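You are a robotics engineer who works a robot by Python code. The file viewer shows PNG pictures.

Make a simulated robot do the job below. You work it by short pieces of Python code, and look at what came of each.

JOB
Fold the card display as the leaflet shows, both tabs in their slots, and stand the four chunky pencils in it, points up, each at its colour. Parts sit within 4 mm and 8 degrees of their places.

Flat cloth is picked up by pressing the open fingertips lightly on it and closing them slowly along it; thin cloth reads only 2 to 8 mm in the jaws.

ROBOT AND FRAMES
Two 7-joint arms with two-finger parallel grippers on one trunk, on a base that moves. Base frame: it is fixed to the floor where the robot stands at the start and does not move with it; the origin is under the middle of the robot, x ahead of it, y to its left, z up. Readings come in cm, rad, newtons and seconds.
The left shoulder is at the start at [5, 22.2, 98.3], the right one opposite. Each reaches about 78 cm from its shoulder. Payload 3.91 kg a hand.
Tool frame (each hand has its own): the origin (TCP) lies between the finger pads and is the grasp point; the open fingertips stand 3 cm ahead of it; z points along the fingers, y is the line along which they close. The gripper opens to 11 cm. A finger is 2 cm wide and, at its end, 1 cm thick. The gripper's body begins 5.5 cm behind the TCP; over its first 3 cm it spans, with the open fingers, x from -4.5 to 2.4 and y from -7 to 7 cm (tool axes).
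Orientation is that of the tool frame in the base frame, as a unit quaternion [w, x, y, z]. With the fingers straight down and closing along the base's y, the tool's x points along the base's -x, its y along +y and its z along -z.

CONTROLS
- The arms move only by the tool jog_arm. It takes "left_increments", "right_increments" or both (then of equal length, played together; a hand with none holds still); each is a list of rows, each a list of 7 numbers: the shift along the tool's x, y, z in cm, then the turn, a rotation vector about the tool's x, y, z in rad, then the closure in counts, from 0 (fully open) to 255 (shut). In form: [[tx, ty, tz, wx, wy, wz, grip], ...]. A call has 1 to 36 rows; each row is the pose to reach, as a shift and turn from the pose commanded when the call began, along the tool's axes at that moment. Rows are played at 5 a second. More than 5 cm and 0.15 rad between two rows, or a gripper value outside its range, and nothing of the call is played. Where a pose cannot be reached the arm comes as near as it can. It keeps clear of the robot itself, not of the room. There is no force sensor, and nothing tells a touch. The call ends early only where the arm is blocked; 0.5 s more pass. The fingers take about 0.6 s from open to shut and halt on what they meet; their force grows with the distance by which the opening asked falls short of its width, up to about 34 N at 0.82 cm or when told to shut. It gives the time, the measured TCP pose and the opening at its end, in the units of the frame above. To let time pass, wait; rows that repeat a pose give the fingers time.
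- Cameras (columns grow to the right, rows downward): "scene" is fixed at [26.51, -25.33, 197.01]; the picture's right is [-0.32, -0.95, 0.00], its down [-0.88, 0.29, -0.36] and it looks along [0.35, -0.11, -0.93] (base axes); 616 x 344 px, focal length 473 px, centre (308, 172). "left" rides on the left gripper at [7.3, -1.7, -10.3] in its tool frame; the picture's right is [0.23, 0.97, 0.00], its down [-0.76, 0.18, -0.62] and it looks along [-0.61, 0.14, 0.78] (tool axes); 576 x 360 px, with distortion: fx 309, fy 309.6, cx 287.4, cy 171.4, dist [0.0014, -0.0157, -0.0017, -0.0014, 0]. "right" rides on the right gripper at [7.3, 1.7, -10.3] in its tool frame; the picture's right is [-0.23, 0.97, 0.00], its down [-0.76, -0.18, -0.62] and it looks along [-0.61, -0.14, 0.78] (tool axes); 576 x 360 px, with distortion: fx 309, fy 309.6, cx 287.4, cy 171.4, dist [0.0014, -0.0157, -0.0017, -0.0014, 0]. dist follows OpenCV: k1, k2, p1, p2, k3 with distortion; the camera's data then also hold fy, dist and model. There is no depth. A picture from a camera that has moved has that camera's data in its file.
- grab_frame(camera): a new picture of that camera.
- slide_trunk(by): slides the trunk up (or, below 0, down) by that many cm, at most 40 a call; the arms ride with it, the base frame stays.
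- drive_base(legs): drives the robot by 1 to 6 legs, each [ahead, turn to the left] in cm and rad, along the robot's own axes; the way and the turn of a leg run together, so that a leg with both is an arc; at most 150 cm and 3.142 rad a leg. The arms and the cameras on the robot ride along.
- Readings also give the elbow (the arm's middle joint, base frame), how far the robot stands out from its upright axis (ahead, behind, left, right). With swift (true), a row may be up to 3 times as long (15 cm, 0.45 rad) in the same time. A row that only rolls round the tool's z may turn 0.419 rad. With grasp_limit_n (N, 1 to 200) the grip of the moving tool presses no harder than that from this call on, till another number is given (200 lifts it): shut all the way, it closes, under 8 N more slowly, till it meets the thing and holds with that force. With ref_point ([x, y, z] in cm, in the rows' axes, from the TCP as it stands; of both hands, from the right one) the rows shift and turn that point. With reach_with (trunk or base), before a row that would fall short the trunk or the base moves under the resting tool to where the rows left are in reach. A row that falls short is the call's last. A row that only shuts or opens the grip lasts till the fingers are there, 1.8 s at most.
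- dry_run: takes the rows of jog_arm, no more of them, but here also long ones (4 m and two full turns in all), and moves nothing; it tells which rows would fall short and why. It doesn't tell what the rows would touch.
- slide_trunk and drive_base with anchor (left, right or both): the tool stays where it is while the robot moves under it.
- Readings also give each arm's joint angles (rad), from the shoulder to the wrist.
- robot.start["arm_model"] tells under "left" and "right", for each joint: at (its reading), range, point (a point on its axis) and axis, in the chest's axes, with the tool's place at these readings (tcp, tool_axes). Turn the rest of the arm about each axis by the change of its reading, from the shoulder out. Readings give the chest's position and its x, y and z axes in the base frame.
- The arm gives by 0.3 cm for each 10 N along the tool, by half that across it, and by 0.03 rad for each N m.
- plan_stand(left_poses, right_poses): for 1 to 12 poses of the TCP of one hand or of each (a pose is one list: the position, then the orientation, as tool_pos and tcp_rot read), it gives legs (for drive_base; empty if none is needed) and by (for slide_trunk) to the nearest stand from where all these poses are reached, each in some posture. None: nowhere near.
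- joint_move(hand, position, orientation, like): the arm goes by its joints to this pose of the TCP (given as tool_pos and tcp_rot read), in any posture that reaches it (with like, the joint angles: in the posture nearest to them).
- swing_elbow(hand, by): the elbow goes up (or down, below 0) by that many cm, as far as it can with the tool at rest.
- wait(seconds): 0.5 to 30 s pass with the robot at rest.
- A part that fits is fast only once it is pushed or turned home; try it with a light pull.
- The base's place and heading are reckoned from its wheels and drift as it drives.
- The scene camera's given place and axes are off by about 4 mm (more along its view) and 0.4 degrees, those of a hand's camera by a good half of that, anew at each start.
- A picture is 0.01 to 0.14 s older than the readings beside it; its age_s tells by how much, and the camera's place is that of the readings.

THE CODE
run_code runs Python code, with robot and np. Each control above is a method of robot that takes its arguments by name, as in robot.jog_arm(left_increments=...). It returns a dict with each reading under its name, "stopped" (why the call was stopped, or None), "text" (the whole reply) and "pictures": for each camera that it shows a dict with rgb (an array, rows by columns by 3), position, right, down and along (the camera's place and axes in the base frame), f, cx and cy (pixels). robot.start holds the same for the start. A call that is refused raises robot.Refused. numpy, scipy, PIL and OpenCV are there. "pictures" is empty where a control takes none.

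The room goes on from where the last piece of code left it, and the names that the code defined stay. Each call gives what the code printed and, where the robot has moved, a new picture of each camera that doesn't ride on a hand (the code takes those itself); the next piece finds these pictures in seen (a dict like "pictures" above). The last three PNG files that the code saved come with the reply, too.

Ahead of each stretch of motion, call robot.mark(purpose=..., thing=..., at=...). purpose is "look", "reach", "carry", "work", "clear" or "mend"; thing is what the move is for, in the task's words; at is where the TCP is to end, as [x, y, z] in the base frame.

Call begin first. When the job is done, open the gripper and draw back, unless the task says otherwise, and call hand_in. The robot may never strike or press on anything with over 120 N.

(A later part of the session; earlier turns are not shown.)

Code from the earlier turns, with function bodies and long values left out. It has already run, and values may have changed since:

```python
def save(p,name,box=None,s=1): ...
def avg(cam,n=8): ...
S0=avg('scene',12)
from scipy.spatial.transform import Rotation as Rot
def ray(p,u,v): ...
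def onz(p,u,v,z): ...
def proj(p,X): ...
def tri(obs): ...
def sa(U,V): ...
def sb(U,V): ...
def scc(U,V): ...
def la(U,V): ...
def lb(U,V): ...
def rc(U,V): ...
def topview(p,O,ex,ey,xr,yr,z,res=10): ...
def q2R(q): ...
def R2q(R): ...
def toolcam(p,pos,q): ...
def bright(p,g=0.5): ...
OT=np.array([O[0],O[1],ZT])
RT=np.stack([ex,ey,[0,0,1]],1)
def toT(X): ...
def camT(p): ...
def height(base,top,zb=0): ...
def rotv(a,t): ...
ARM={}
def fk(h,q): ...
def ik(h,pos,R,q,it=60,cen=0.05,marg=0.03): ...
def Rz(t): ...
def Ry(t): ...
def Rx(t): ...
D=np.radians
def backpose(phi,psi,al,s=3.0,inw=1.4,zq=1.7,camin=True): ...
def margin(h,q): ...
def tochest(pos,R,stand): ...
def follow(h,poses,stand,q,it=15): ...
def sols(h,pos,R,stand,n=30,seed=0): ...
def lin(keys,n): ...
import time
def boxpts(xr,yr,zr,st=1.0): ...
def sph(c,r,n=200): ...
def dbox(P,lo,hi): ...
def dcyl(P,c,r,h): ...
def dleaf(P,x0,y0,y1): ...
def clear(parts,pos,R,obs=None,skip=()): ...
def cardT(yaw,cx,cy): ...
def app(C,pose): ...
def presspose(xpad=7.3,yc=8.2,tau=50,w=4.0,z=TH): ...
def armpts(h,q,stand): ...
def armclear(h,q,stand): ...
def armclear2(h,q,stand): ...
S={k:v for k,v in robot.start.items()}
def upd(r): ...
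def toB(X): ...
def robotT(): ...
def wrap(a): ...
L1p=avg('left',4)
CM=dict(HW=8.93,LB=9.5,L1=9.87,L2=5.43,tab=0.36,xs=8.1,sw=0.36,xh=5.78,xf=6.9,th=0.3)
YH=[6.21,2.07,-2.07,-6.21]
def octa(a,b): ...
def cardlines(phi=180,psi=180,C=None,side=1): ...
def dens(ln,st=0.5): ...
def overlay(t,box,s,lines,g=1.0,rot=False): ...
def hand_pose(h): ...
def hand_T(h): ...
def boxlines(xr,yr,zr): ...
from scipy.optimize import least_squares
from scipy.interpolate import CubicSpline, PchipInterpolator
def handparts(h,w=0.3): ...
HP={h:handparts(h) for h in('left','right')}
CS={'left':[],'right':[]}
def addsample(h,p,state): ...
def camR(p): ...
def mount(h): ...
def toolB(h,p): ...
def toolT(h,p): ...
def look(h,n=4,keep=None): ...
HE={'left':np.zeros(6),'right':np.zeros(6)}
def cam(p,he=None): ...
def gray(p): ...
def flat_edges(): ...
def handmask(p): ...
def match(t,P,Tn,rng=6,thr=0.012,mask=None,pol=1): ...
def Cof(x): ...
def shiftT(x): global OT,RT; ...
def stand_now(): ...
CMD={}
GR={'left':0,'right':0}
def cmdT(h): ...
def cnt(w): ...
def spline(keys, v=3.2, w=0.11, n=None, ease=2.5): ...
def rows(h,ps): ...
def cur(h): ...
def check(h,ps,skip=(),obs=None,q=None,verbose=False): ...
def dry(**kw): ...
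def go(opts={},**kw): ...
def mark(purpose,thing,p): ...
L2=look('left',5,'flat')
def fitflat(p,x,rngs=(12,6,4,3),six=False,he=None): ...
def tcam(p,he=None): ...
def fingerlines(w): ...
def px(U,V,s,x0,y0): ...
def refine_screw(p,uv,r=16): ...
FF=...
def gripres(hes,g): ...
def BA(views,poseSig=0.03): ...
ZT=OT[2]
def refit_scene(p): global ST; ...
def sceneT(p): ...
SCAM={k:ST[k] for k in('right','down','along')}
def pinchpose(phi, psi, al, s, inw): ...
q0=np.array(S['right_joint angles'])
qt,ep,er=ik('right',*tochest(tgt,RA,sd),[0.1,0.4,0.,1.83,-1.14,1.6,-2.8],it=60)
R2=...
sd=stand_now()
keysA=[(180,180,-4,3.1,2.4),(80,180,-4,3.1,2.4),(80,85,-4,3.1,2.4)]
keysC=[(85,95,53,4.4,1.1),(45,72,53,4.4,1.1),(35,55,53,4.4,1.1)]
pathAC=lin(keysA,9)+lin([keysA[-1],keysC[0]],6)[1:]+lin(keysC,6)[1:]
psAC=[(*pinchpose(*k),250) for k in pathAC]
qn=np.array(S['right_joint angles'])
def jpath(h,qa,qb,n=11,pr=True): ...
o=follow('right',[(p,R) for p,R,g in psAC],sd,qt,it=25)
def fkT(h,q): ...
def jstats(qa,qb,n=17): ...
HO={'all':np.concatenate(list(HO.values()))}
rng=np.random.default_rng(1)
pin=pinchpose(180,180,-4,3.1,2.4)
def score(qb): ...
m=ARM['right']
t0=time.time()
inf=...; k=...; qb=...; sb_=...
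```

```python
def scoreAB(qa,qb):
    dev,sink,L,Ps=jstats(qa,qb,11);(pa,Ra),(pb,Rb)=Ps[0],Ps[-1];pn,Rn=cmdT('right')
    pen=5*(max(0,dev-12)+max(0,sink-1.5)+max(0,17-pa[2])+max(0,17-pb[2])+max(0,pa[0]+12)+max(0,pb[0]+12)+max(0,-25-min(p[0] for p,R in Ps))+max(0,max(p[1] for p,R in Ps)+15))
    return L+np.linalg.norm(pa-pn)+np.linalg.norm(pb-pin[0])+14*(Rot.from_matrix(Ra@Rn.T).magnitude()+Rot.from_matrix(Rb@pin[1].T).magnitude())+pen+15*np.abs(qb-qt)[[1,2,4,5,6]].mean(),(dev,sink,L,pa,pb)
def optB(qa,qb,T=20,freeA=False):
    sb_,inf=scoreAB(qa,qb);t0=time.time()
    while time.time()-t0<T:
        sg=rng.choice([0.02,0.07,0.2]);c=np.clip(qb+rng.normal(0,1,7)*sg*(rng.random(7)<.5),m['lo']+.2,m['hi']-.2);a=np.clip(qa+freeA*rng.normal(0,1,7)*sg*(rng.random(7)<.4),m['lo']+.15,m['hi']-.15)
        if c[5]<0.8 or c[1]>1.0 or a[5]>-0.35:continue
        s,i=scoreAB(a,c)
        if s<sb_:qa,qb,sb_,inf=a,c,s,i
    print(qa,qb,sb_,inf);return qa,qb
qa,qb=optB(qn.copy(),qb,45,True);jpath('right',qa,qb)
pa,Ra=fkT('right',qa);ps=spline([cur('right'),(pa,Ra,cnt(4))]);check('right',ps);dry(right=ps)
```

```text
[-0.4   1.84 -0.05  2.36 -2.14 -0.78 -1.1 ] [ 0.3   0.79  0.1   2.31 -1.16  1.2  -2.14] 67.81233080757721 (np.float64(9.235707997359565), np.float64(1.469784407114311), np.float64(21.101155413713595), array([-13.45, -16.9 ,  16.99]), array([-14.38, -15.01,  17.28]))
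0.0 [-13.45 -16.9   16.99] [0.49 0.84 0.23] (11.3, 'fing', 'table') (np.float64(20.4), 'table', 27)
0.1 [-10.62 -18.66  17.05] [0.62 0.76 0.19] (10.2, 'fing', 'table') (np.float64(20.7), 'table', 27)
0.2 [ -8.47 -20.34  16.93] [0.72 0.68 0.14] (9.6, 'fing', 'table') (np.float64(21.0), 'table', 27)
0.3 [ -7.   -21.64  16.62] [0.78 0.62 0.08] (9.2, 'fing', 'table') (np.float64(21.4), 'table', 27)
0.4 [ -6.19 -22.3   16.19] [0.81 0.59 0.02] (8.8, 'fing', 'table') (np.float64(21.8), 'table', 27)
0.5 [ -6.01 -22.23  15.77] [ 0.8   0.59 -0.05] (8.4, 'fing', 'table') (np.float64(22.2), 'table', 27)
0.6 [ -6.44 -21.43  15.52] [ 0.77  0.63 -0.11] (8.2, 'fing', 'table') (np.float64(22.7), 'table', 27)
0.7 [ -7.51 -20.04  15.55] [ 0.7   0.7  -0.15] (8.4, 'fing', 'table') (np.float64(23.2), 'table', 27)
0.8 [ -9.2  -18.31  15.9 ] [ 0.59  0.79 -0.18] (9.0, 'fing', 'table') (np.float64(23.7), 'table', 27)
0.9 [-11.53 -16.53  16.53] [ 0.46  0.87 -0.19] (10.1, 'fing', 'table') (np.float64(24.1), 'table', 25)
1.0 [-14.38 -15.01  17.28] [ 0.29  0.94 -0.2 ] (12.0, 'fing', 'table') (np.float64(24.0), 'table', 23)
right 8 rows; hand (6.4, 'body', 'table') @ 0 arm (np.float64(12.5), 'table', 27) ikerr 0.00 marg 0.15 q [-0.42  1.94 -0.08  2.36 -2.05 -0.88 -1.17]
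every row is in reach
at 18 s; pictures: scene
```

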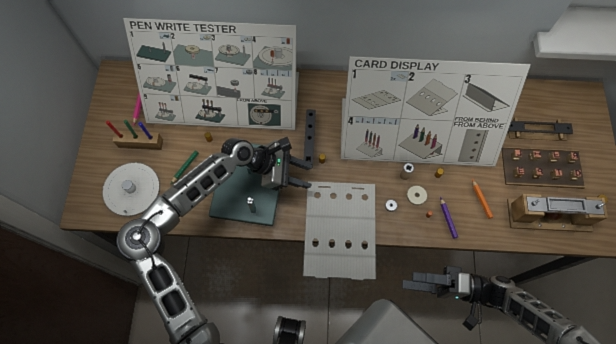

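```python
mark('mend','card display',pa)
r=go(right=ps)
qa=np.array(S['right_joint angles']);sd=stand_now()
qa,qb=optB(qa,qb,15,False)
pb,Rb=fkT('right',qb);dev,sink,L,Ps=jstats(qa,qb);print(dev,sink,min(clear(handparts('right',4),p,R) for p,R in Ps))
if dev<14 and sink<3:
    mark('mend','card display',pb)
    r=upd(robot.joint_move(hand='right',position=toB(pb).tolist(),orientation=R2q(RT@Rb),like=qb.tolist()));print(r['text'])
    CMD['right']=(toB(pb),RT@Rb)
```

```text
["right joints allow a turn about the tool's z of: [4.363, -2.443]"]
right t 20.2 at [-13.54 -16.77  16.96] err [-0.09  0.13 -0.03] [-0.004, 0.003, 0.004] w 4.01 q [-0.36, 1.812, -0.077, 2.374, -2.166, -0.759, -1.08] elb [-42.75 -48.64  25.86] chest 98.24
[-0.36  1.81 -0.08  2.37 -2.17 -0.76 -1.08] [ 0.3   0.79  0.1   2.31 -1.16  1.2  -2.14] 48.495324394468184 (np.float64(9.238905482026896), np.float64(1.4096673136471836), np.float64(20.785053446456196), array([-13.61, -16.78,  16.9 ]), array([-14.26, -14.99,  17.2 ]))
9.238905482026896 1.432490278603467 (10.4, 'body', 'table')
time: 22.9
left_tool_pos: [68.7, -37.58, 85.08]
left_tcp_rot: [-0.348, -0.513, 0.748, -0.238]
left_grip_width: 4.05
left_joint angles: [1.676, 0.845, -1.77, 1.442, 2.433, -0.962, 1.997]
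left_elbow: [59.1, 0.47, 100.15]
right_tool_pos: [37.56, -53.05, 95.4]
right_tcp_rot: [0.222, 0.241, 0.738, 0.59]
right_grip_width: 4.01
right_joint angles: [0.469, 1.407, -0.37, 2.32, -0.602, 0.698, -2.63]
right_elbow: [-1.7, -74.21, 94.14]
trunk travel left (down, up): [-22.5, 25.7]
robot x, y, heading: [15.04, -24.66, -0.506]
stands out: [58.3, 29.3, 49.8, 58.3]
chest position: [15.14, -24.68, 98.36]
chest axes: [[0.8752, -0.4837, 0.0], [0.4837, 0.8752, 0.0], [0.0, 0.0, 1.0]]
at 23 s; pictures: scene
```

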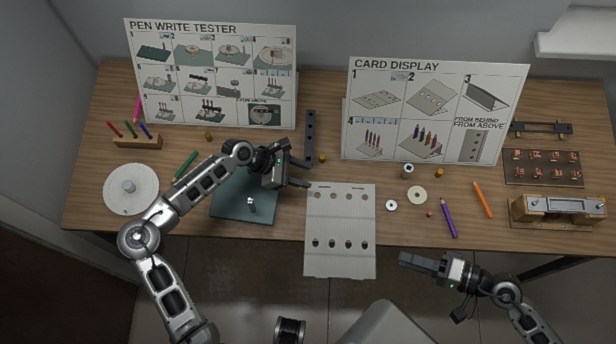

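```python
sd=stand_now();R3=look('right',5,'flat')
ps=spline([cur('right'),(*pinchpose(180,180,-4,3.1,-3.5),cnt(4))]);q=check('right',ps);dry(right=ps)
dry(right=ps[1::3]+psAC[:19:2]);dry(right=ps[1::3]+psAC[::2])
save(overlay(cam(R3),None,2.5,[(l,(255,0,0)) for l in cardlines()],0.8),'a.png')
save(overlay(cam(R2),(205,0,305,230),6,[(l,(255,0,0)) for l in cardlines()],0.8),'b.png')
```

```text
right 8 rows; hand (2.2, 'wrist', 'table') @ 7 arm (np.float64(7.9), 'table', 27) ikerr 0.00 marg 0.05 q [ 0.03  0.63 -0.12  1.86 -0.96  1.37 -2.94]
every row is in reach
right hand would fall short: row 13 (row 13: joint 7 at its end (1 is at the shoulder); short by 0.5 cm and 2.443 rad; another posture of the arm reaches the last pose; with reach_with the robot looks for a place from which the rows are in reach)
right hand would fall short: row 13, 14, 15, 16, 17, 18, 19, 20, 21, 22 (row 13: joint 7 at its end (1 is at the shoulder); short by 0.5 cm and 2.443 rad; another posture of the arm reaches the last pose; with reach_with the robot looks for a place from which the rows are in reach)
at 23 s; pictures: scene, a.png, b.png
```

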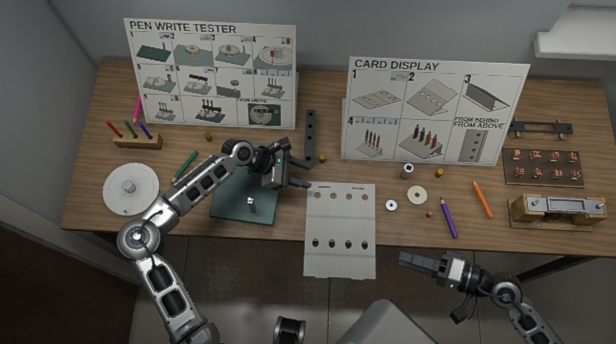

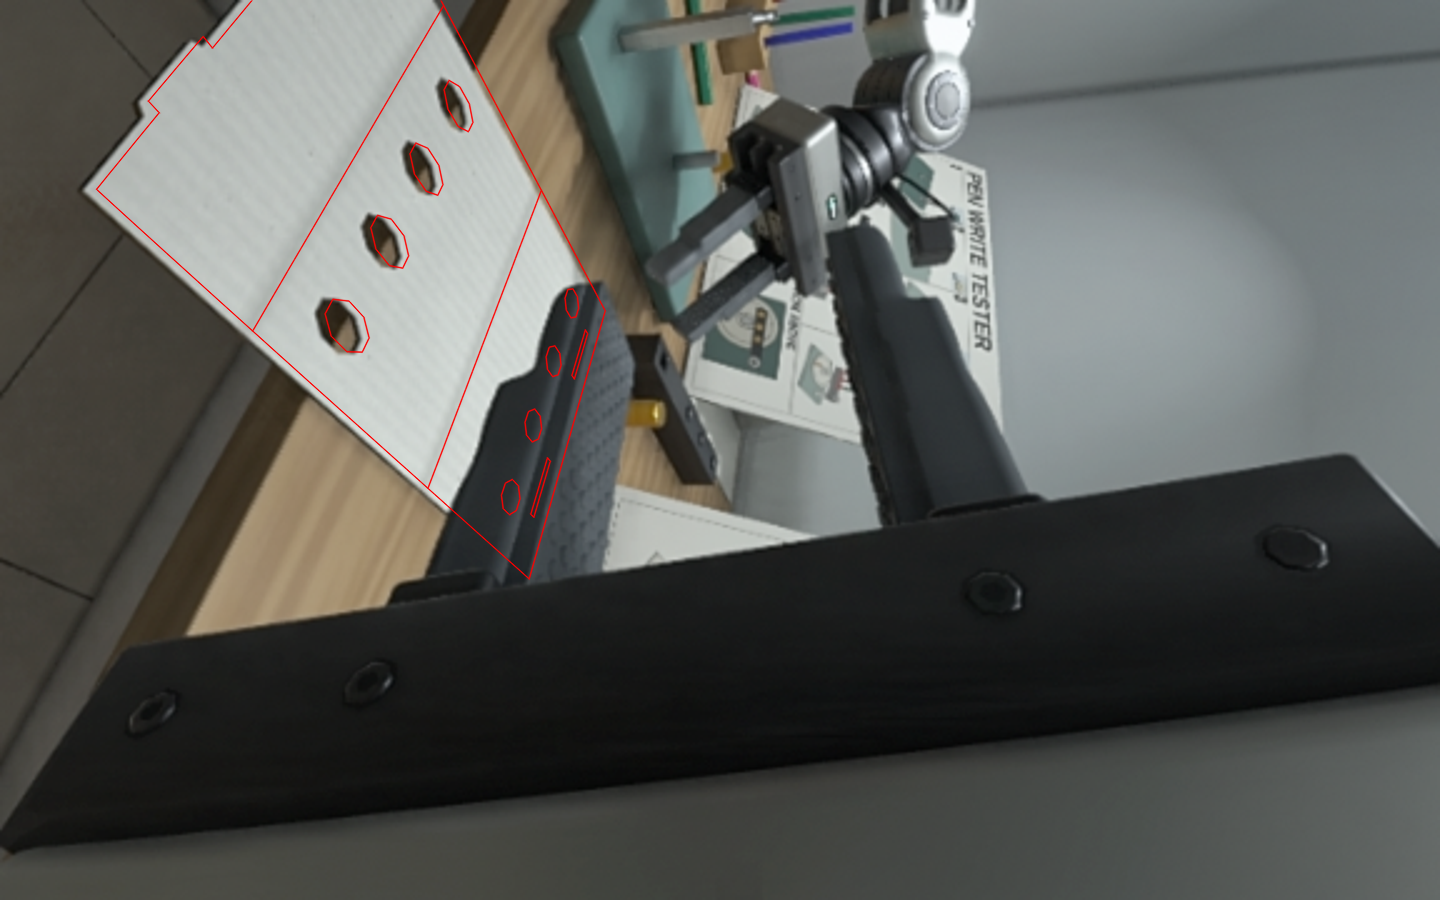

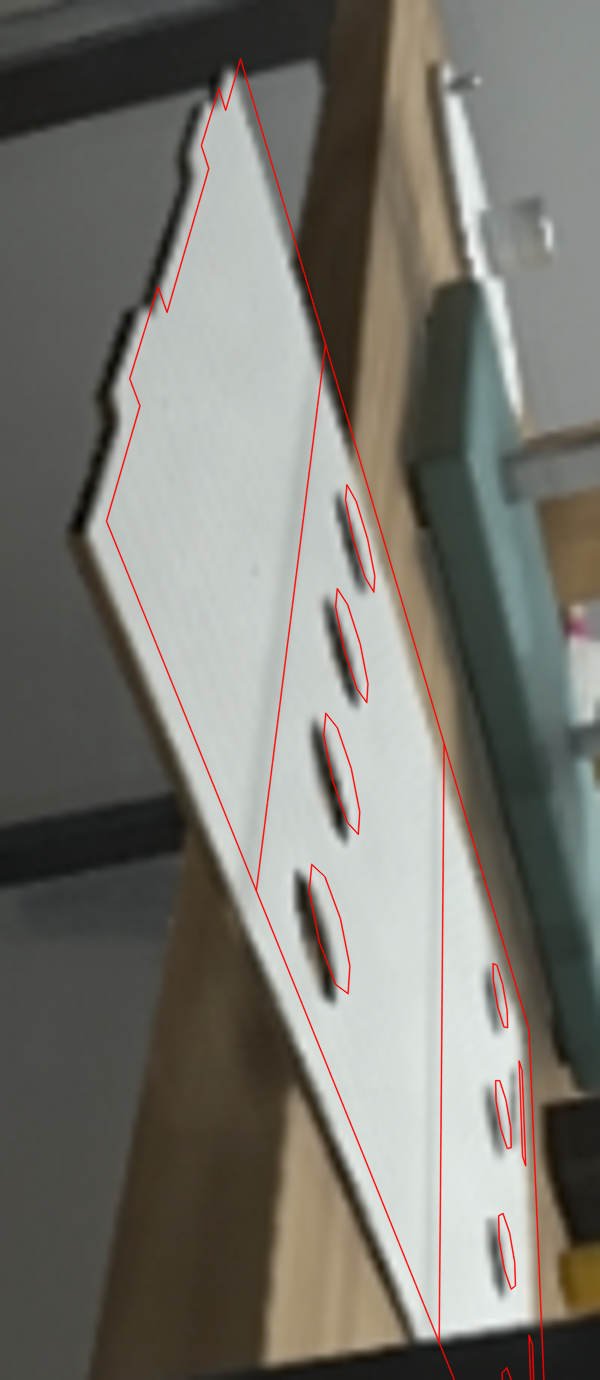

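```python
def rows(h,ps):
    p0,R0_=cmdT(h);out=[];prev=np.zeros(3)
    for p,R,g in ps:
        v=Rot.from_matrix(R0_.T@R).as_rotvec();a=np.linalg.norm(v)
        if a>1e-6: v=min((v*(a+2*np.pi*k)/a for k in(0,-1,1)),key=lambda u:np.linalg.norm(u-prev))
        prev=v;out.append([*map(float,R0_.T@(p-p0)),*map(float,v),float(round(g))])
    return out
dry(right=ps[1::3]+psAC[::2])
CM['th']=0.2;TH=0.2
fitflat(R2,[0,0,-.15,0],(4,3,2));fitflat(R3,[0,0,-.15,0],(5,3,2));fitflat(L1p,np.zeros(4),(4,3));fitflat(L2,np.zeros(4),(5,3))
FF+=[(R3,1,1,4.0,px(829,233,2.5,0,0)),(R3,-1,1,4.0,px(602,283,2.5,0,0)),(R3,-1,-1,4.0,px(636,372,2.5,0,0))]
xb=BA([L1p,L2,R2,R3],0.05)
print(np.array(CS['right'])[:,:3].mean(0),np.array(CS['left'])[:,:3].mean(0))
```

```text
every row is in reach
fit [-0.0154, -0.2638, -0.1383, 0.0013] 158 0.23
fit [-0.1251, -0.1118, -0.1688, 0.0023] 105 0.3
fit [-0.1137, -0.0618, 0.151, 0.0019] 131 0.19
fit [0.0441, 0.0681, 0.1205, 0.0001] 105 0.34
cost 115.91202200235968 584 grip part 45.728687229577325
left [-0.0577, 0.1409, 0.5543, 0.0031, -0.0016, 0.0025] [0.037, 0.021, 0.057, 0.001, 0.001, 0.001]
right [-0.096, -0.113, 0.192, 0.0, -0.0008, -0.0024] [0.037, 0.019, 0.058, 0.001, 0.002, 0.001]
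g [0.9619, 0.1198, 2.9916, 2.3854, -6.4209, 4.5935, 2.5174] [0.011, 0.019, 0.05, 0.042, 0.058, 0.038, 0.022]
card [0.0181, -0.0474, -0.1071, 0.0015, 0.0037] [0.039, 0.038, 0.041, 0.001, 0.002]
pose [[0.029, 0.016, -0.01, 0.0, -0.001, -0.0], [-0.012, -0.0, -0.086, -0.0, -0.001, 0.001], [-0.031, 0.024, 0.038, -0.001, -0.0, 0.001], [0.015, -0.039, 0.058, 0.001, -0.001, -0.001]]
[  7.32   1.64 -10.29] [  7.35  -1.74 -10.42]
at 23 s; pictures: scene
```

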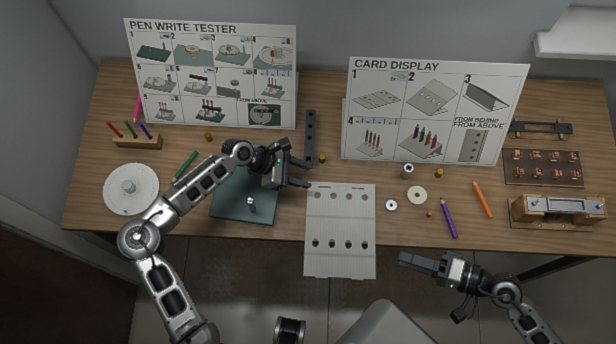

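```python
HE['left']=xb[:6].copy();HE['right']=xb[6:12].copy();shiftT(xb[19:23]);ZT=OT[2]
def rebase(h,p=None):
    p=p or look(h,1);CMD[h]=toolB(h,p);return p
rebase('left');rebase('right',R3)
pp,Rp=presspose(xpad=7.35,yc=8.2,tau=50,w=4.0,z=0.2)
psR=spline([cur('right'),(*pinchpose(180,180,-4,3.1,-1.5),cnt(3))],v=2.6)
psL=spline([cur('left'),(pp+[0,0,0.35],Rp,cnt(4))],n=len(psR))
check('right',psR);check('left',psL,skip=('fing',))
print(min(dbox(handparts('right',11*(1-g/255))['fing']@R.T+p,(-16,-9,0),(10,9,.2)).min() for p,R,g in psR))
mark('reach','card display',psR[-1][0])
r=go(left=psL,right=psR)
L3=look('left',5,'flat');R4=look('right',5,'flat')
for h,p in(('left',L3),('right',R4)):print(toolT(h,p)[0]-cmdT(h)[0],Rot.from_matrix(toolT(h,p)[1]@cmdT(h)[1].T).as_rotvec().round(4).tolist())
fitflat(L3,np.zeros(4),(5,3))
save(overlay(cam(L3),(140,0,576,260),3.3,[(l,(255,0,0)) for l in cardlines()],0.8),'a.png')
save(overlay(cam(R4),(130,0,450,260),4,[(l,(255,0,0)) for l in cardlines()],0.7),'b.png')
```

```text
right 10 rows; hand (2.2, 'wrist', 'table') @ 9 arm (np.float64(7.9), 'table', 27) ikerr 0.00 marg 0.07 q [ 0.04  0.61 -0.16  1.88 -1.    1.33 -2.93]
left 10 rows; hand (2.0, 'body', 'teal') @ 9 arm (np.float64(7.6), 'post', 24) ikerr 0.00 marg 0.47 q [ 1.35  0.81 -1.39  1.41  2.15 -1.04  2.08]
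1.5887556834773275
["left joints allow a turn about the tool's z of: [5.061, -1.222]", "right joints allow a turn about the tool's z of: [6.283, -0.175]"]
left t 25.2 at [9.25 9.84 3.03] err [-0.1  -0.01 -0.21] [0.002, 0.001, 0.002] w 4.05 q [1.599, 0.812, -1.775, 1.417, 2.428, -0.904, 1.948] elb [-13.37  41.64  20.18] chest 98.27
right t 25.2 at [-13.45 -13.45   0.22] err [-0.16  0.04  0.12] [0.003, -0.002, -0.001] w 3.09 q [0.077, 0.75, -0.288, 1.894, -0.869, 1.206, -3.018] elb [-42.77 -39.39  -1.73] chest 98.27
[-0.07 -0.01 -0.21] [0.0033, 0.0013, 0.0009]
[0.07 0.03 0.1 ] [0.0017, -0.0008, -0.0006]
fit [0.0011, -0.0289, -0.0488, -0.002] 74 0.41
at 25 s; pictures: scene, a.png, b.png
```

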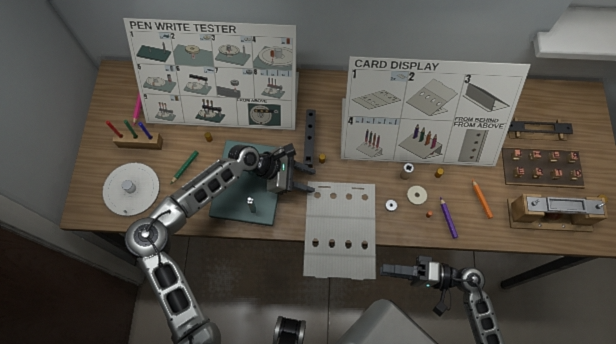

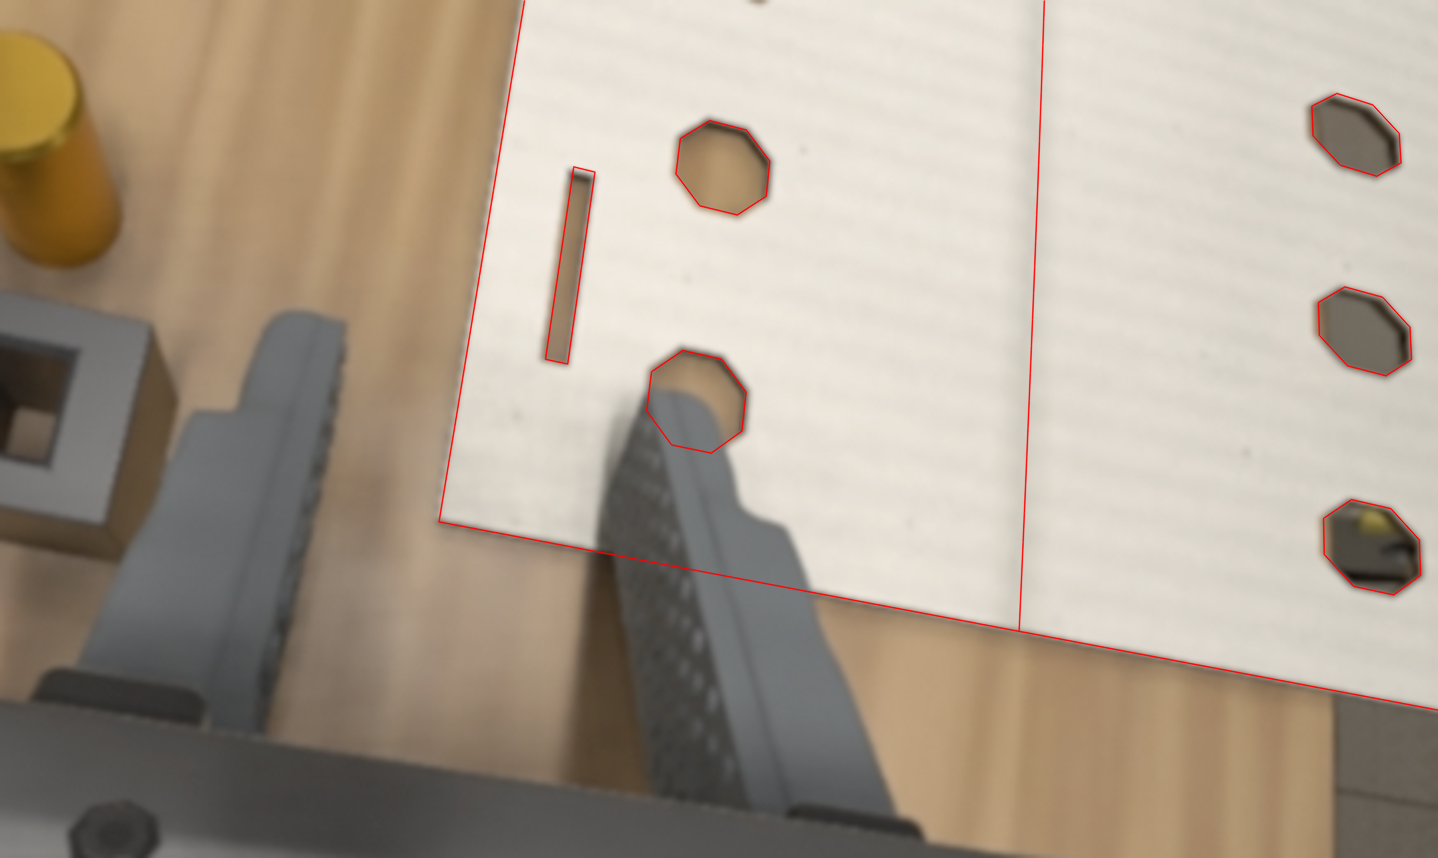

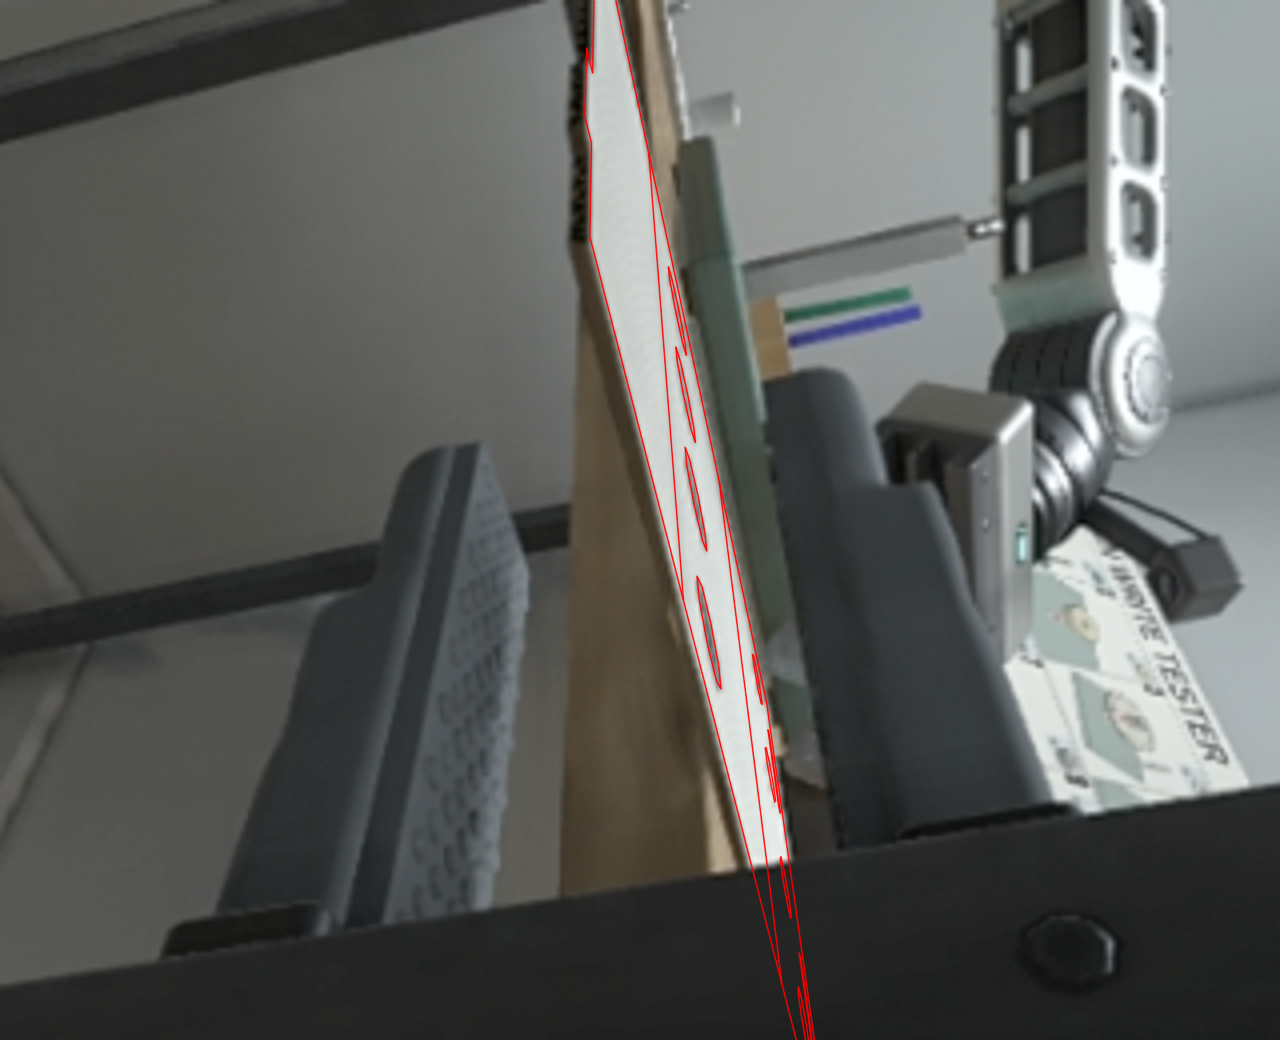

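```python
def off(h,p):
    a,R=toolT(h,p);b,Rc=cmdT(h);return a-b
oR=off('right',R4)
p1,R1=pinchpose(180,180,-4,3.1,2.4)
psR=spline([cur('right'),(p1-oR,R1,cnt(1.6))],v=1.5,ease=1.5)
psL=spline([cur('left'),(cmdT('left')[0]+[0.05,0,-0.35],Rp,cnt(4))],n=len(psR))
dry(right=psR)
mark('reach','card display',p1)
r=go(left=psL,right=psR)
if not r['stopped']:
    r=go(dict(grasp_limit_n=20),right=[(*cmdT('right'),255)])
L4=look('left',3);R5=look('right',3)
for h,p in(('left',L4),('right',R5)):print(off(h,p),toolT(h,p)[0])
fitflat(L4,np.zeros(4),(5,3))
save(overlay(cam(L4),(140,0,576,260),2.5,[(l,(255,0,0)) for l in cardlines()],0.8),'a.png')
save(overlay(cam(R5),(130,0,450,260),3.5,[(l,(255,0,0)) for l in cardlines()],0.7),'b.png')
```

```text
every row is in reach
["left joints allow a turn about the tool's z of: [5.061, -1.222]", "right joints allow a turn about the tool's z of: [6.283, -0.175]"]
left t 27.0 at [9.29 9.76 2.91] err [-0.11 -0.09  0.02] [0.001, 0.004, 0.002] w 4.05 q [1.592, 0.806, -1.773, 1.41, 2.429, -0.902, 1.944] elb [-13.12  41.59  20.25] chest 98.24
right t 27.0 at [-13.31  -9.65   0.01] err [ 0.05 -0.02  0.01] [0.002, -0.004, -0.003] w 1.6 q [0.082, 0.646, -0.319, 1.943, -1.0, 1.161, -2.941] elb [-42.13 -37.07  -3.77] chest 98.24
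["right joints allow a turn about the tool's z of: [6.283, -0.175]"]
right t 27.6 at [-13.31  -9.66   0.01] err [ 0.05 -0.03  0.01] [-0.0, 0.001, -0.003] w 0.22 q [0.082, 0.648, -0.321, 1.944, -1.0, 1.161, -2.936] elb [-42.36 -37.22  -3.78] chest 98.24
[-0.14 -0.09 -0.09] [9.26 9.76 2.81]
[-0.02 -0.03  0.22] [-13.38  -9.65   0.22]
fit [-0.0764, -0.0165, -0.051, -0.0013] 72 0.37
at 28 s; pictures: scene, a.png, b.png
```

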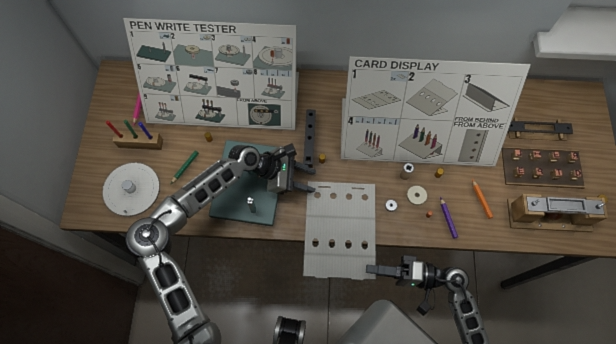

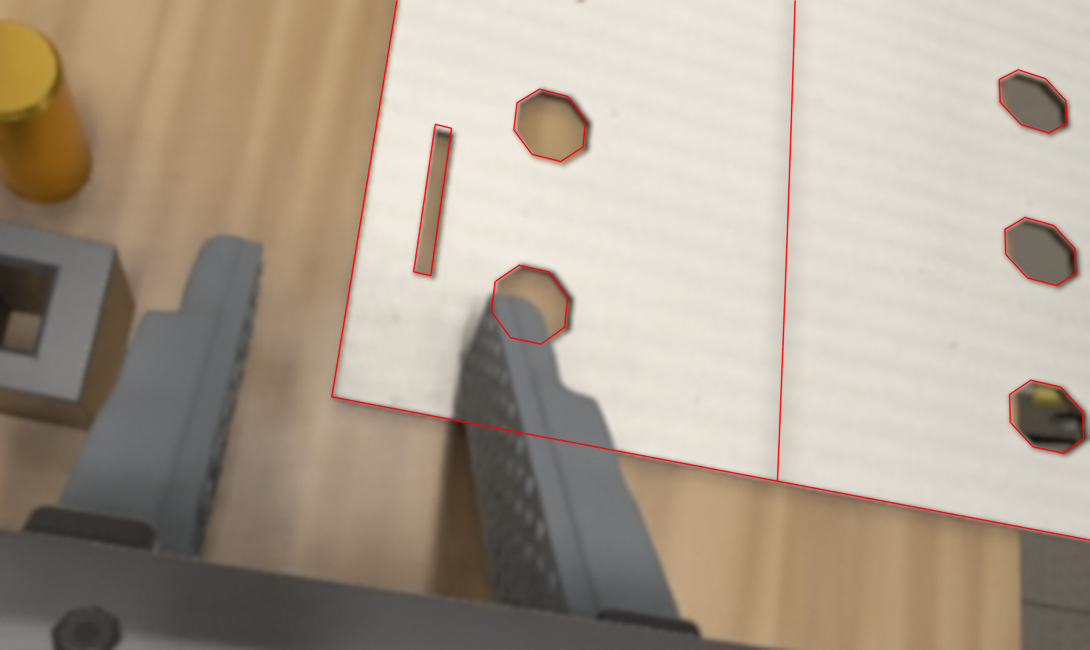

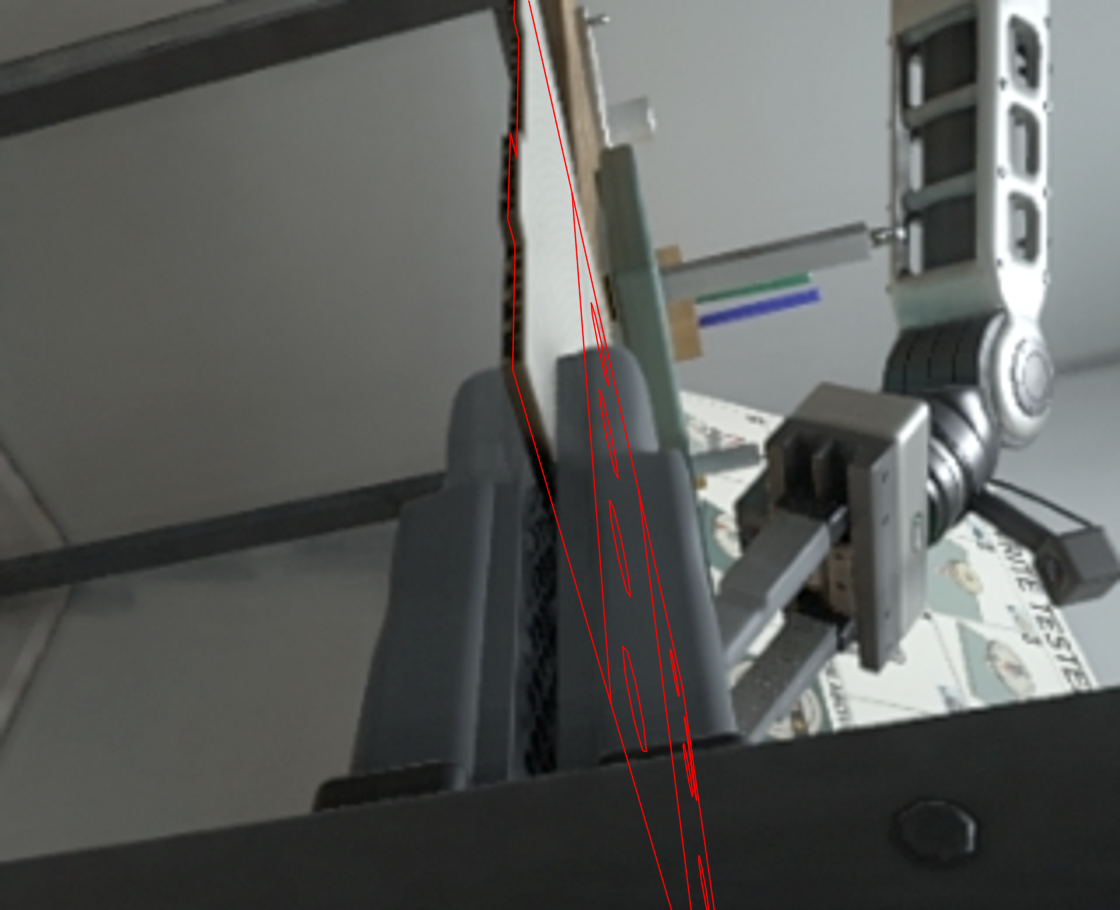

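```python
oR=np.array([0.03,0,0.1])
def foldrows(keys,g=255,step=6.5,ease=2.0,o=None):
    o=oR if o is None else o
    K=np.array(keys,float);d=[]
    for a,b in zip(K[:-1],K[1:]):
        (pa,Ra),(pb,Rb)=pinchpose(*a),pinchpose(*b)
        d.append(max(np.degrees(abs(D((b[0]+b[1])-(a[0]+a[1])))),abs(b[2]-a[2]),np.linalg.norm(pb-pa)*4,1e-3)/step)
    s=np.r_[0,np.cumsum(d)];N=max(1,int(np.ceil(s[-1]+min(ease,s[-1]*1.2))));tt=np.arange(N)+.5;sp=np.minimum(1,np.minimum(tt,N-tt)/ease);c=np.cumsum(sp)/sp.sum()*s[-1]
    out=[]
    for k in PchipInterpolator(s,K)(c):
        p,R=pinchpose(*k);out.append((p-o,R,g))
    return out
psR=foldrows([(180,180,-4,3.1,2.4),(130,180,-4,3.1,2.4)])
psL=[(cmdT('left')[0]+[0,0,-0.12],Rp,GR['left'])]
check('right',psR,skip=('fing',))
mark('work','card display',psR[-1][0])
r=go(left=psL,right=[cur('right')]+psR)
L5=look('left',3);R6=look('right',3)
for h,p in(('left',L5),('right',R6)):print(off(h,p),toolT(h,p)[0])
save(overlay(cam(L5),(140,0,576,260),3,[(l,(255,0,0)) for l in cardlines(130,180)],0.8),'a.png')
save(overlay(cam(R6),None,2.5,[(l,(255,0,0)) for l in cardlines(130,180)],0.7),'b.png')
```

```text
right 10 rows; hand (2.2, 'wrist', 'table') @ 0 arm (np.float64(8.0), 'table', 27) ikerr 0.00 marg 0.12 q [ 0.46  0.68 -0.39  1.94 -0.99  1.15 -1.74]
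["left joints allow a turn about the tool's z of: [5.061, -1.222]", "right joints allow a turn about the tool's z of: [6.109, -1.396]"]
left t 30.1 at [9.36 9.84 2.99] err [-0.04 -0.01  0.22] [-0.004, 0.004, 0.003] w 4.04 q [1.588, 0.806, -1.768, 1.405, 2.433, -0.906, 1.941] elb [-13.12  41.59  20.25] chest 98.37
right t 30.1 at [-8.68 -9.66 10.28] err [-0.11 -0.07  0.1 ] [0.002, 0.004, 0.008] w 0.22 q [0.524, 0.771, -0.503, 1.936, -0.878, 1.073, -1.81] elb [-33.53 -40.7    1.85] chest 98.37
[ 0.04 -0.02  0.24] [9.44 9.83 3.01]
[-0.1   0.04  0.1 ] [-8.67 -9.56 10.28]
at 30 s; pictures: scene, a.png, b.png
```

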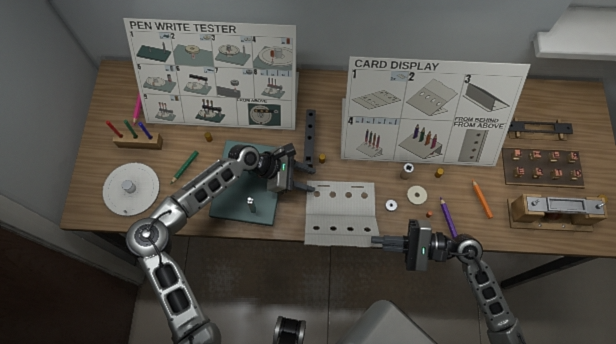

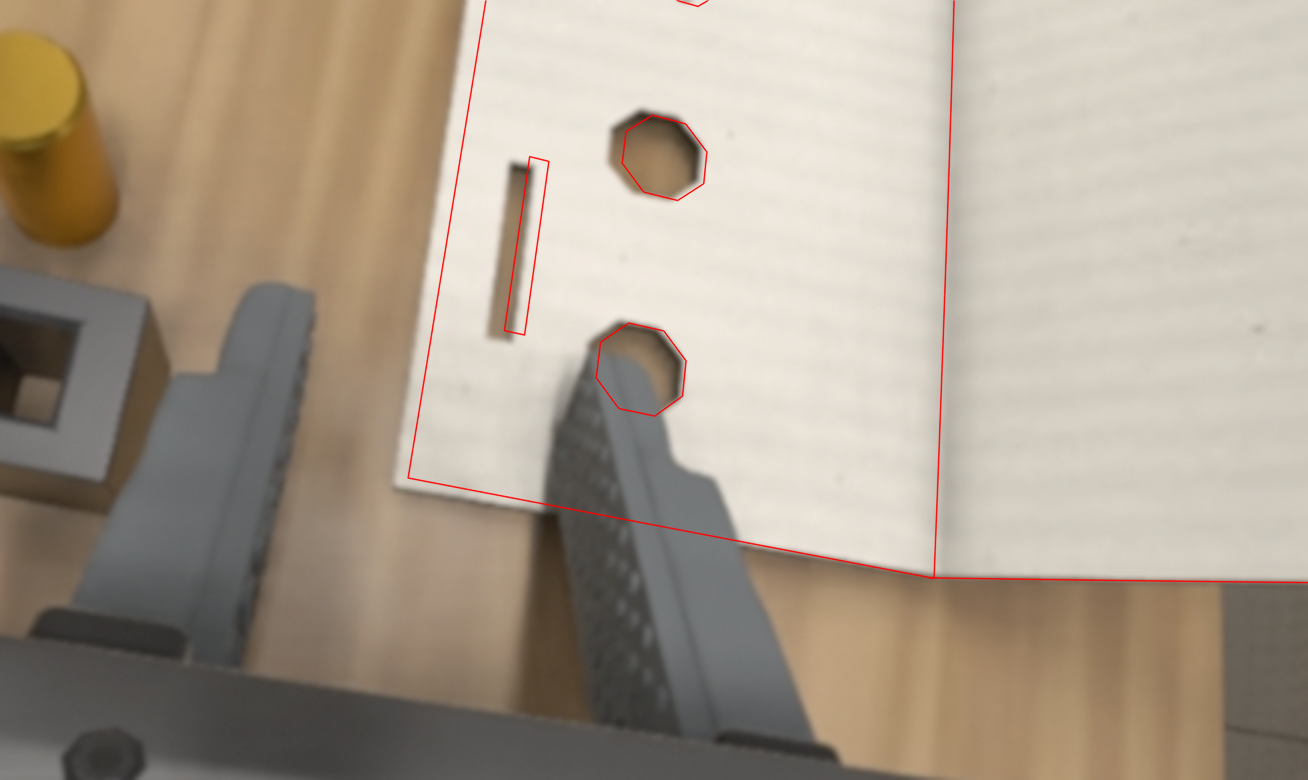

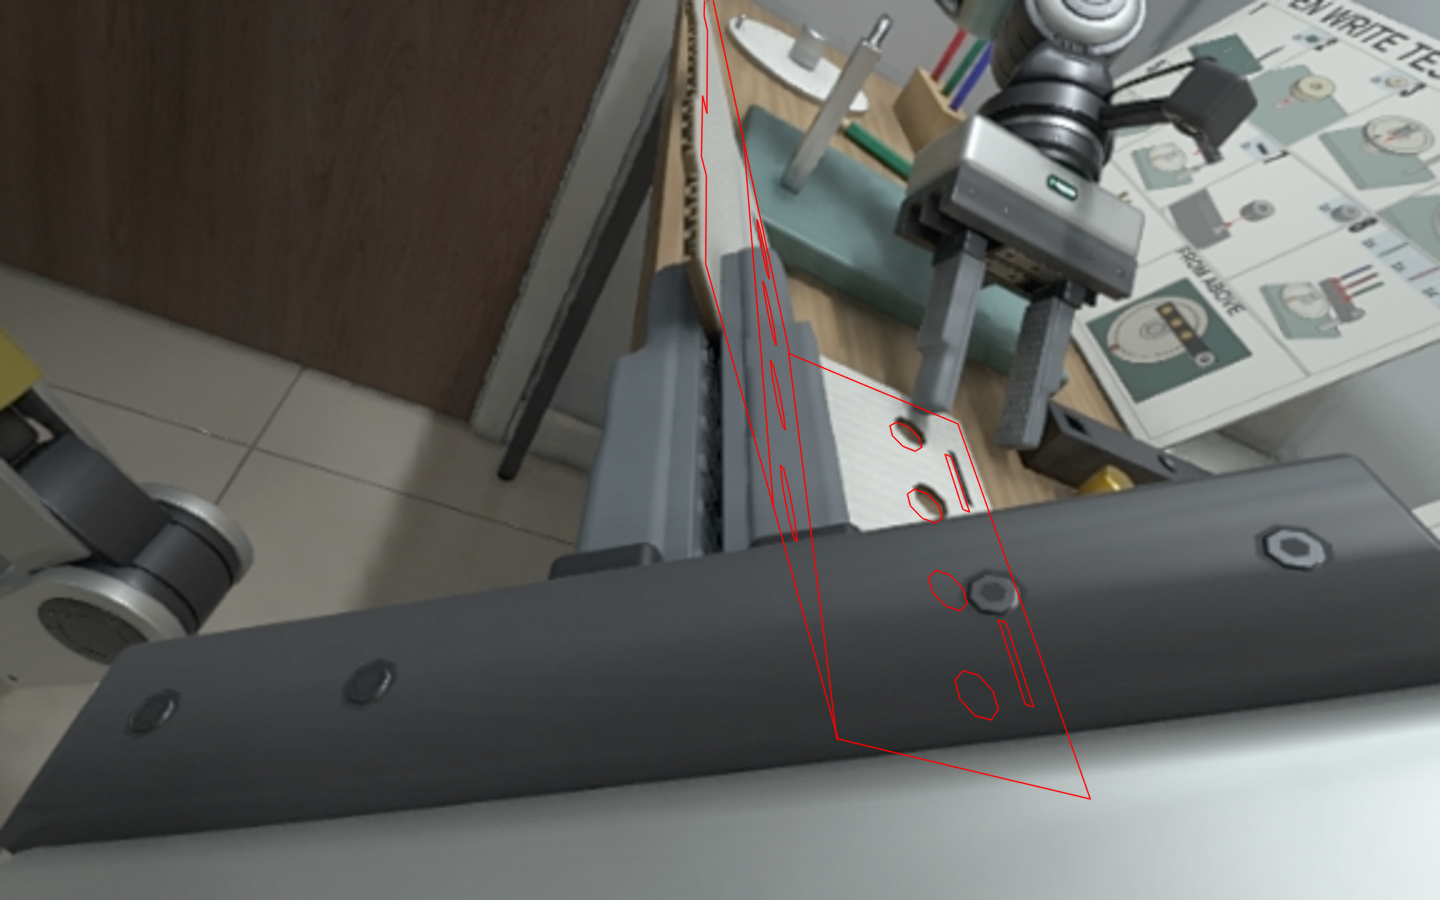

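```python
def panels(x):
    # x: X,Y,Z of crease 1, yaw, pitch (near side up), phi, psi (deg, phi from the base), roll
    c=CM;R0=Rz(x[3])@Ry(x[4])@Rx(x[7] if len(x)>7 else 0);o=np.array(x[:3])+[0,0,c['th']/2];out=[]
    def fr(o,ang,ns):
        u=R0@np.array([np.cos(D(ang)),0,np.sin(D(ang))]);y=R0[:,1];return o,u,y,np.cross(u,y)*ns   # n: inner face
    out.append(fr(o,0,1));out.append(fr(o,x[5],-1));out.append(fr(o+c['L1']*out[1][1],x[5]-(180-x[6]),-1));return out
def outlines():
    c=CM;hw=c['HW'];l,t=c['L2'],c['L2']+c['tab']
    B=[np.array([[0,-hw],[c['LB'],-hw],[c['LB'],hw],[0,hw]])]+[(octa(.83,.83)+[c['xh'],y])[::-1] for y in YH]
    B+=[np.array([[c['xs']+i*c['sw']/2,s*4.48+j*1.66] for i,j in((-1,-1),(-1,1),(1,1),(1,-1),(-1,-1))]) for s in(1,-1)]
    F=[np.array([[0,-hw],[c['L1'],-hw]]),np.array([[c['L1'],hw],[0,hw]])]+[(octa(1.07,.83)+[c['xf'],y])[::-1] for y in YH]
    K=[np.array([[0,-hw],[l,-hw],[l,-6],[t,-6],[t,-3],[l,-3],[l,3],[t,3],[t,6],[l,6],[l,hw],[0,hw]])]
    return B,F,K
def samples():
    out=[]
    for i,ls in enumerate(outlines()):
        for ln in ls:
            for a,b in zip(ln[:-1],ln[1:]):
                L=np.linalg.norm(b-a);t=(b-a)/L
                if L<0.45:continue
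                for s in([L/2] if L<1.5 else np.linspace(.4,L-.4,int(L/.5))):out.append([i,*(a+t*s),*t])
    return np.array(out)
def world(x,Sm,cpos,sides=None):
    pn=panels(x);P=np.zeros((len(Sm),3));T=P.copy();sd_=[]
    for i,(o,u,y,n) in enumerate(pn):
        s=np.sign((cpos-o)@n) if sides is None else sides[i];sd_.append(s);k=Sm[:,0]==i
        P[k]=o+Sm[k,1:2]*u+Sm[k,2:3]*y+s*n*CM['th']/2
        T[k]=(Sm[k,3:4]*u+Sm[k,4:5]*y)*np.sign((np.cross(u,y)@n)*s)
    return P,T,sd_
def handboxes(h):
    p,R=hand_T(h);w=S[h+'_grip_width'];sg=1 if h=='right' else -1
    B=[((-1.2,w/2-.1,-.2),(1.2,w/2+1.3,3.2)),((-1.2,-w/2-1.3,-.2),(1.2,-w/2+.1,3.2)),((-1.3,w/2-.1,-6),(1.3,w/2+2.1,0)),((-1.3,-w/2-2.1,-6),(1.3,-w/2+.1,0)),((-2.7,-6,-11),(2.7,6,-5.3)),((-5,-5,-24),(5,5,-11))]
    return [(p,R,np.array(a),np.array(b),h,False) for a,b in B]+[(p,R,np.array((2,sg*1.9-2,-13.5)),np.array((10.3,sg*1.9+2,-9)),h,True)]
def occluded(P,t,x,Sm,boxes):
    c=t['position'];oc=np.zeros(len(P),bool);d=P-c
    for i,((o,u,y,n),L) in enumerate(zip(panels(x),(CM['LB'],CM['L1'],CM['L2']+.3))):
        s=((o-c)@n)/(d@n+1e-12);Q=c+s[:,None]*d-o
        oc|=(Sm[:,0]!=i)&(s>0)&(s<1)&(Q@u>-.2)&(Q@u<L+.25)&(np.abs(Q@y)<CM['HW']+.25)
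    for p,R,lo,hi,h,iscam in boxes:
        if iscam and t.get('hand')==h:continue
        a=(c-p)@R;e=d@R+1e-12;t0=(lo-a)/e;t1=(hi-a)/e;tn=np.minimum(t0,t1).max(1);tf=np.maximum(t0,t1).min(1)
        oc|=(tn<tf)&(tf>0)&(tn<1)
    return oc
def lines3(x,t):
    out=[]
    for (o,u,y,n),ls,L in zip(panels(x),outlines(),(0,CM['L1'],None)):
        s=np.sign((t['position']-o)@n)*CM['th']/2
        ls=ls+([np.array([[L,-CM['HW']],[L,CM['HW']]])] if L is not None else [])
        out+=[o+l[:,:1]*u+l[:,1:]*y+s*n for l in ls]
    return out
def fitcard(ts,x,free=(0,1,2,3,4,5,6),rngs=(6,4,3,2),prior=None,which=(0,1,2)):
    x=np.array(list(x)+[0]*(8-len(x)),float);Sm=samples();Sm=Sm[np.isin(Sm[:,0],which)];boxes=handboxes('left')+handboxes('right');free=list(free);x0=x.copy()
    for rng_ in rngs:
        M=[]
        for t in ts:
            P,T,sd_=world(x,Sm,t['position']);hc='dist' in t
            ok,m_,n_=match(t,P,T,rng=rng_ if hc else max(1.5,rng_/2.5),thr=0.01);ok&=~occluded(P,t,x,Sm,boxes)
            for i,(o,u,y,n) in enumerate(panels(x)):
                v=t['position']-o-4*u
                if abs(v@n)/np.linalg.norm(v)<0.05: ok&=Sm[:,0]!=i
            M.append((t,Sm[ok],m_[ok],n_[ok],sd_))
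        def f(z):
            xx=x.copy();xx[free]=z[:len(free)];res=[]
            for j,(t,s_,m_,n_,sd_) in enumerate(M):
                dz=z[len(free)+3*j:len(free)+3*j+3]
                if len(s_):res+=list(((proj(t,world(xx,s_,t['position'],sd_)[0]+dz)-m_)*n_).sum(1)*(1 if 'dist' in t else 2))
                res+=list(dz/0.03)*3
            res+=list((xx-x0)[free]/np.array([3,3,3,.5,.5,60,60,.1])[free])
            if prior:res+=list(prior(xx))
            return np.array(res)
        r=least_squares(f,np.r_[x[free],np.zeros(3*len(ts))],loss='soft_l1',f_scale=0.5);x[free]=r.x[:len(free)]
    print('card xyz',x[:3],'yaw %.2f pitch %.2f roll %.2f phi %.1f psi %.1f'%(np.degrees(x[3]),np.degrees(x[4]),np.degrees(x[7]),x[5],x[6]),[np.bincount(m_[1][:,0].astype(int),minlength=3).tolist() for m_ in M],'res %.2f'%np.median(np.abs(r.fun)),r.x[len(free):])
    return x
def ontable(x): return [(x[2]-CM['LB']*np.sin(x[4]))/0.02]
def show(t,x,name,box=None,s=2.5,g=0.8,extra=[]): save(overlay(t,box,s,[(l,(255,0,0)) for l in lines3(x,t)]+extra,g),name)
# register the scene camera to the final card frame
SCAM0=dict(SCAM);ST=sceneT(S0);E=flat_edges();xx=np.array([0.,0,0,0])
for rng_ in(2,2):
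    C=Cof(xx);ok,m_,n_=match(ST,E[:,:3]@C[1].T+C[0],E[:,3:]@C[1].T,rng=rng_)
    z=least_squares(lambda z:((proj(ST,E[ok,:3]@Rz(z[2]).T+[z[0],z[1],0])-m_[ok])*n_[ok]).sum(1),np.zeros(3),loss='soft_l1',f_scale=.2).x;xx=np.array([z[0],z[1],0,z[2]])
print(xx);C=Cof(xx);SCAM={'position':C[1].T@(SCAM0['position']-C[0]),**{k:C[1].T@SCAM0[k] for k in('right','down','along')}};ST=sceneT(S0)
Sa=sceneT(avg('scene',6))
X=fitcard([cam(L5),Sa,cam(R6)],[0.25,0,0.3,0,0.03,131,180],prior=ontable)
show(cam(L5),X,'a.png',(140,0,576,260),3);show(Sa,X,'b.png',(285,165,425,265),8);show(cam(R6),X,'c.png',(230,0,430,240),4)
```

```text
[-0.    0.02  0.    0.  ]
card xyz [0.32 0.05 0.49] yaw 0.83 pitch 2.92 roll 0.00 phi 137.0 psi 181.0 [[51, 9, 0], [124, 69, 11], [23, 11, 19]] res 0.29 [ 0.02  0.    0.   -0.01 -0.01 -0.   -0.01  0.01  0.  ]
at 30 s; pictures: a.png, b.png, c.png
```

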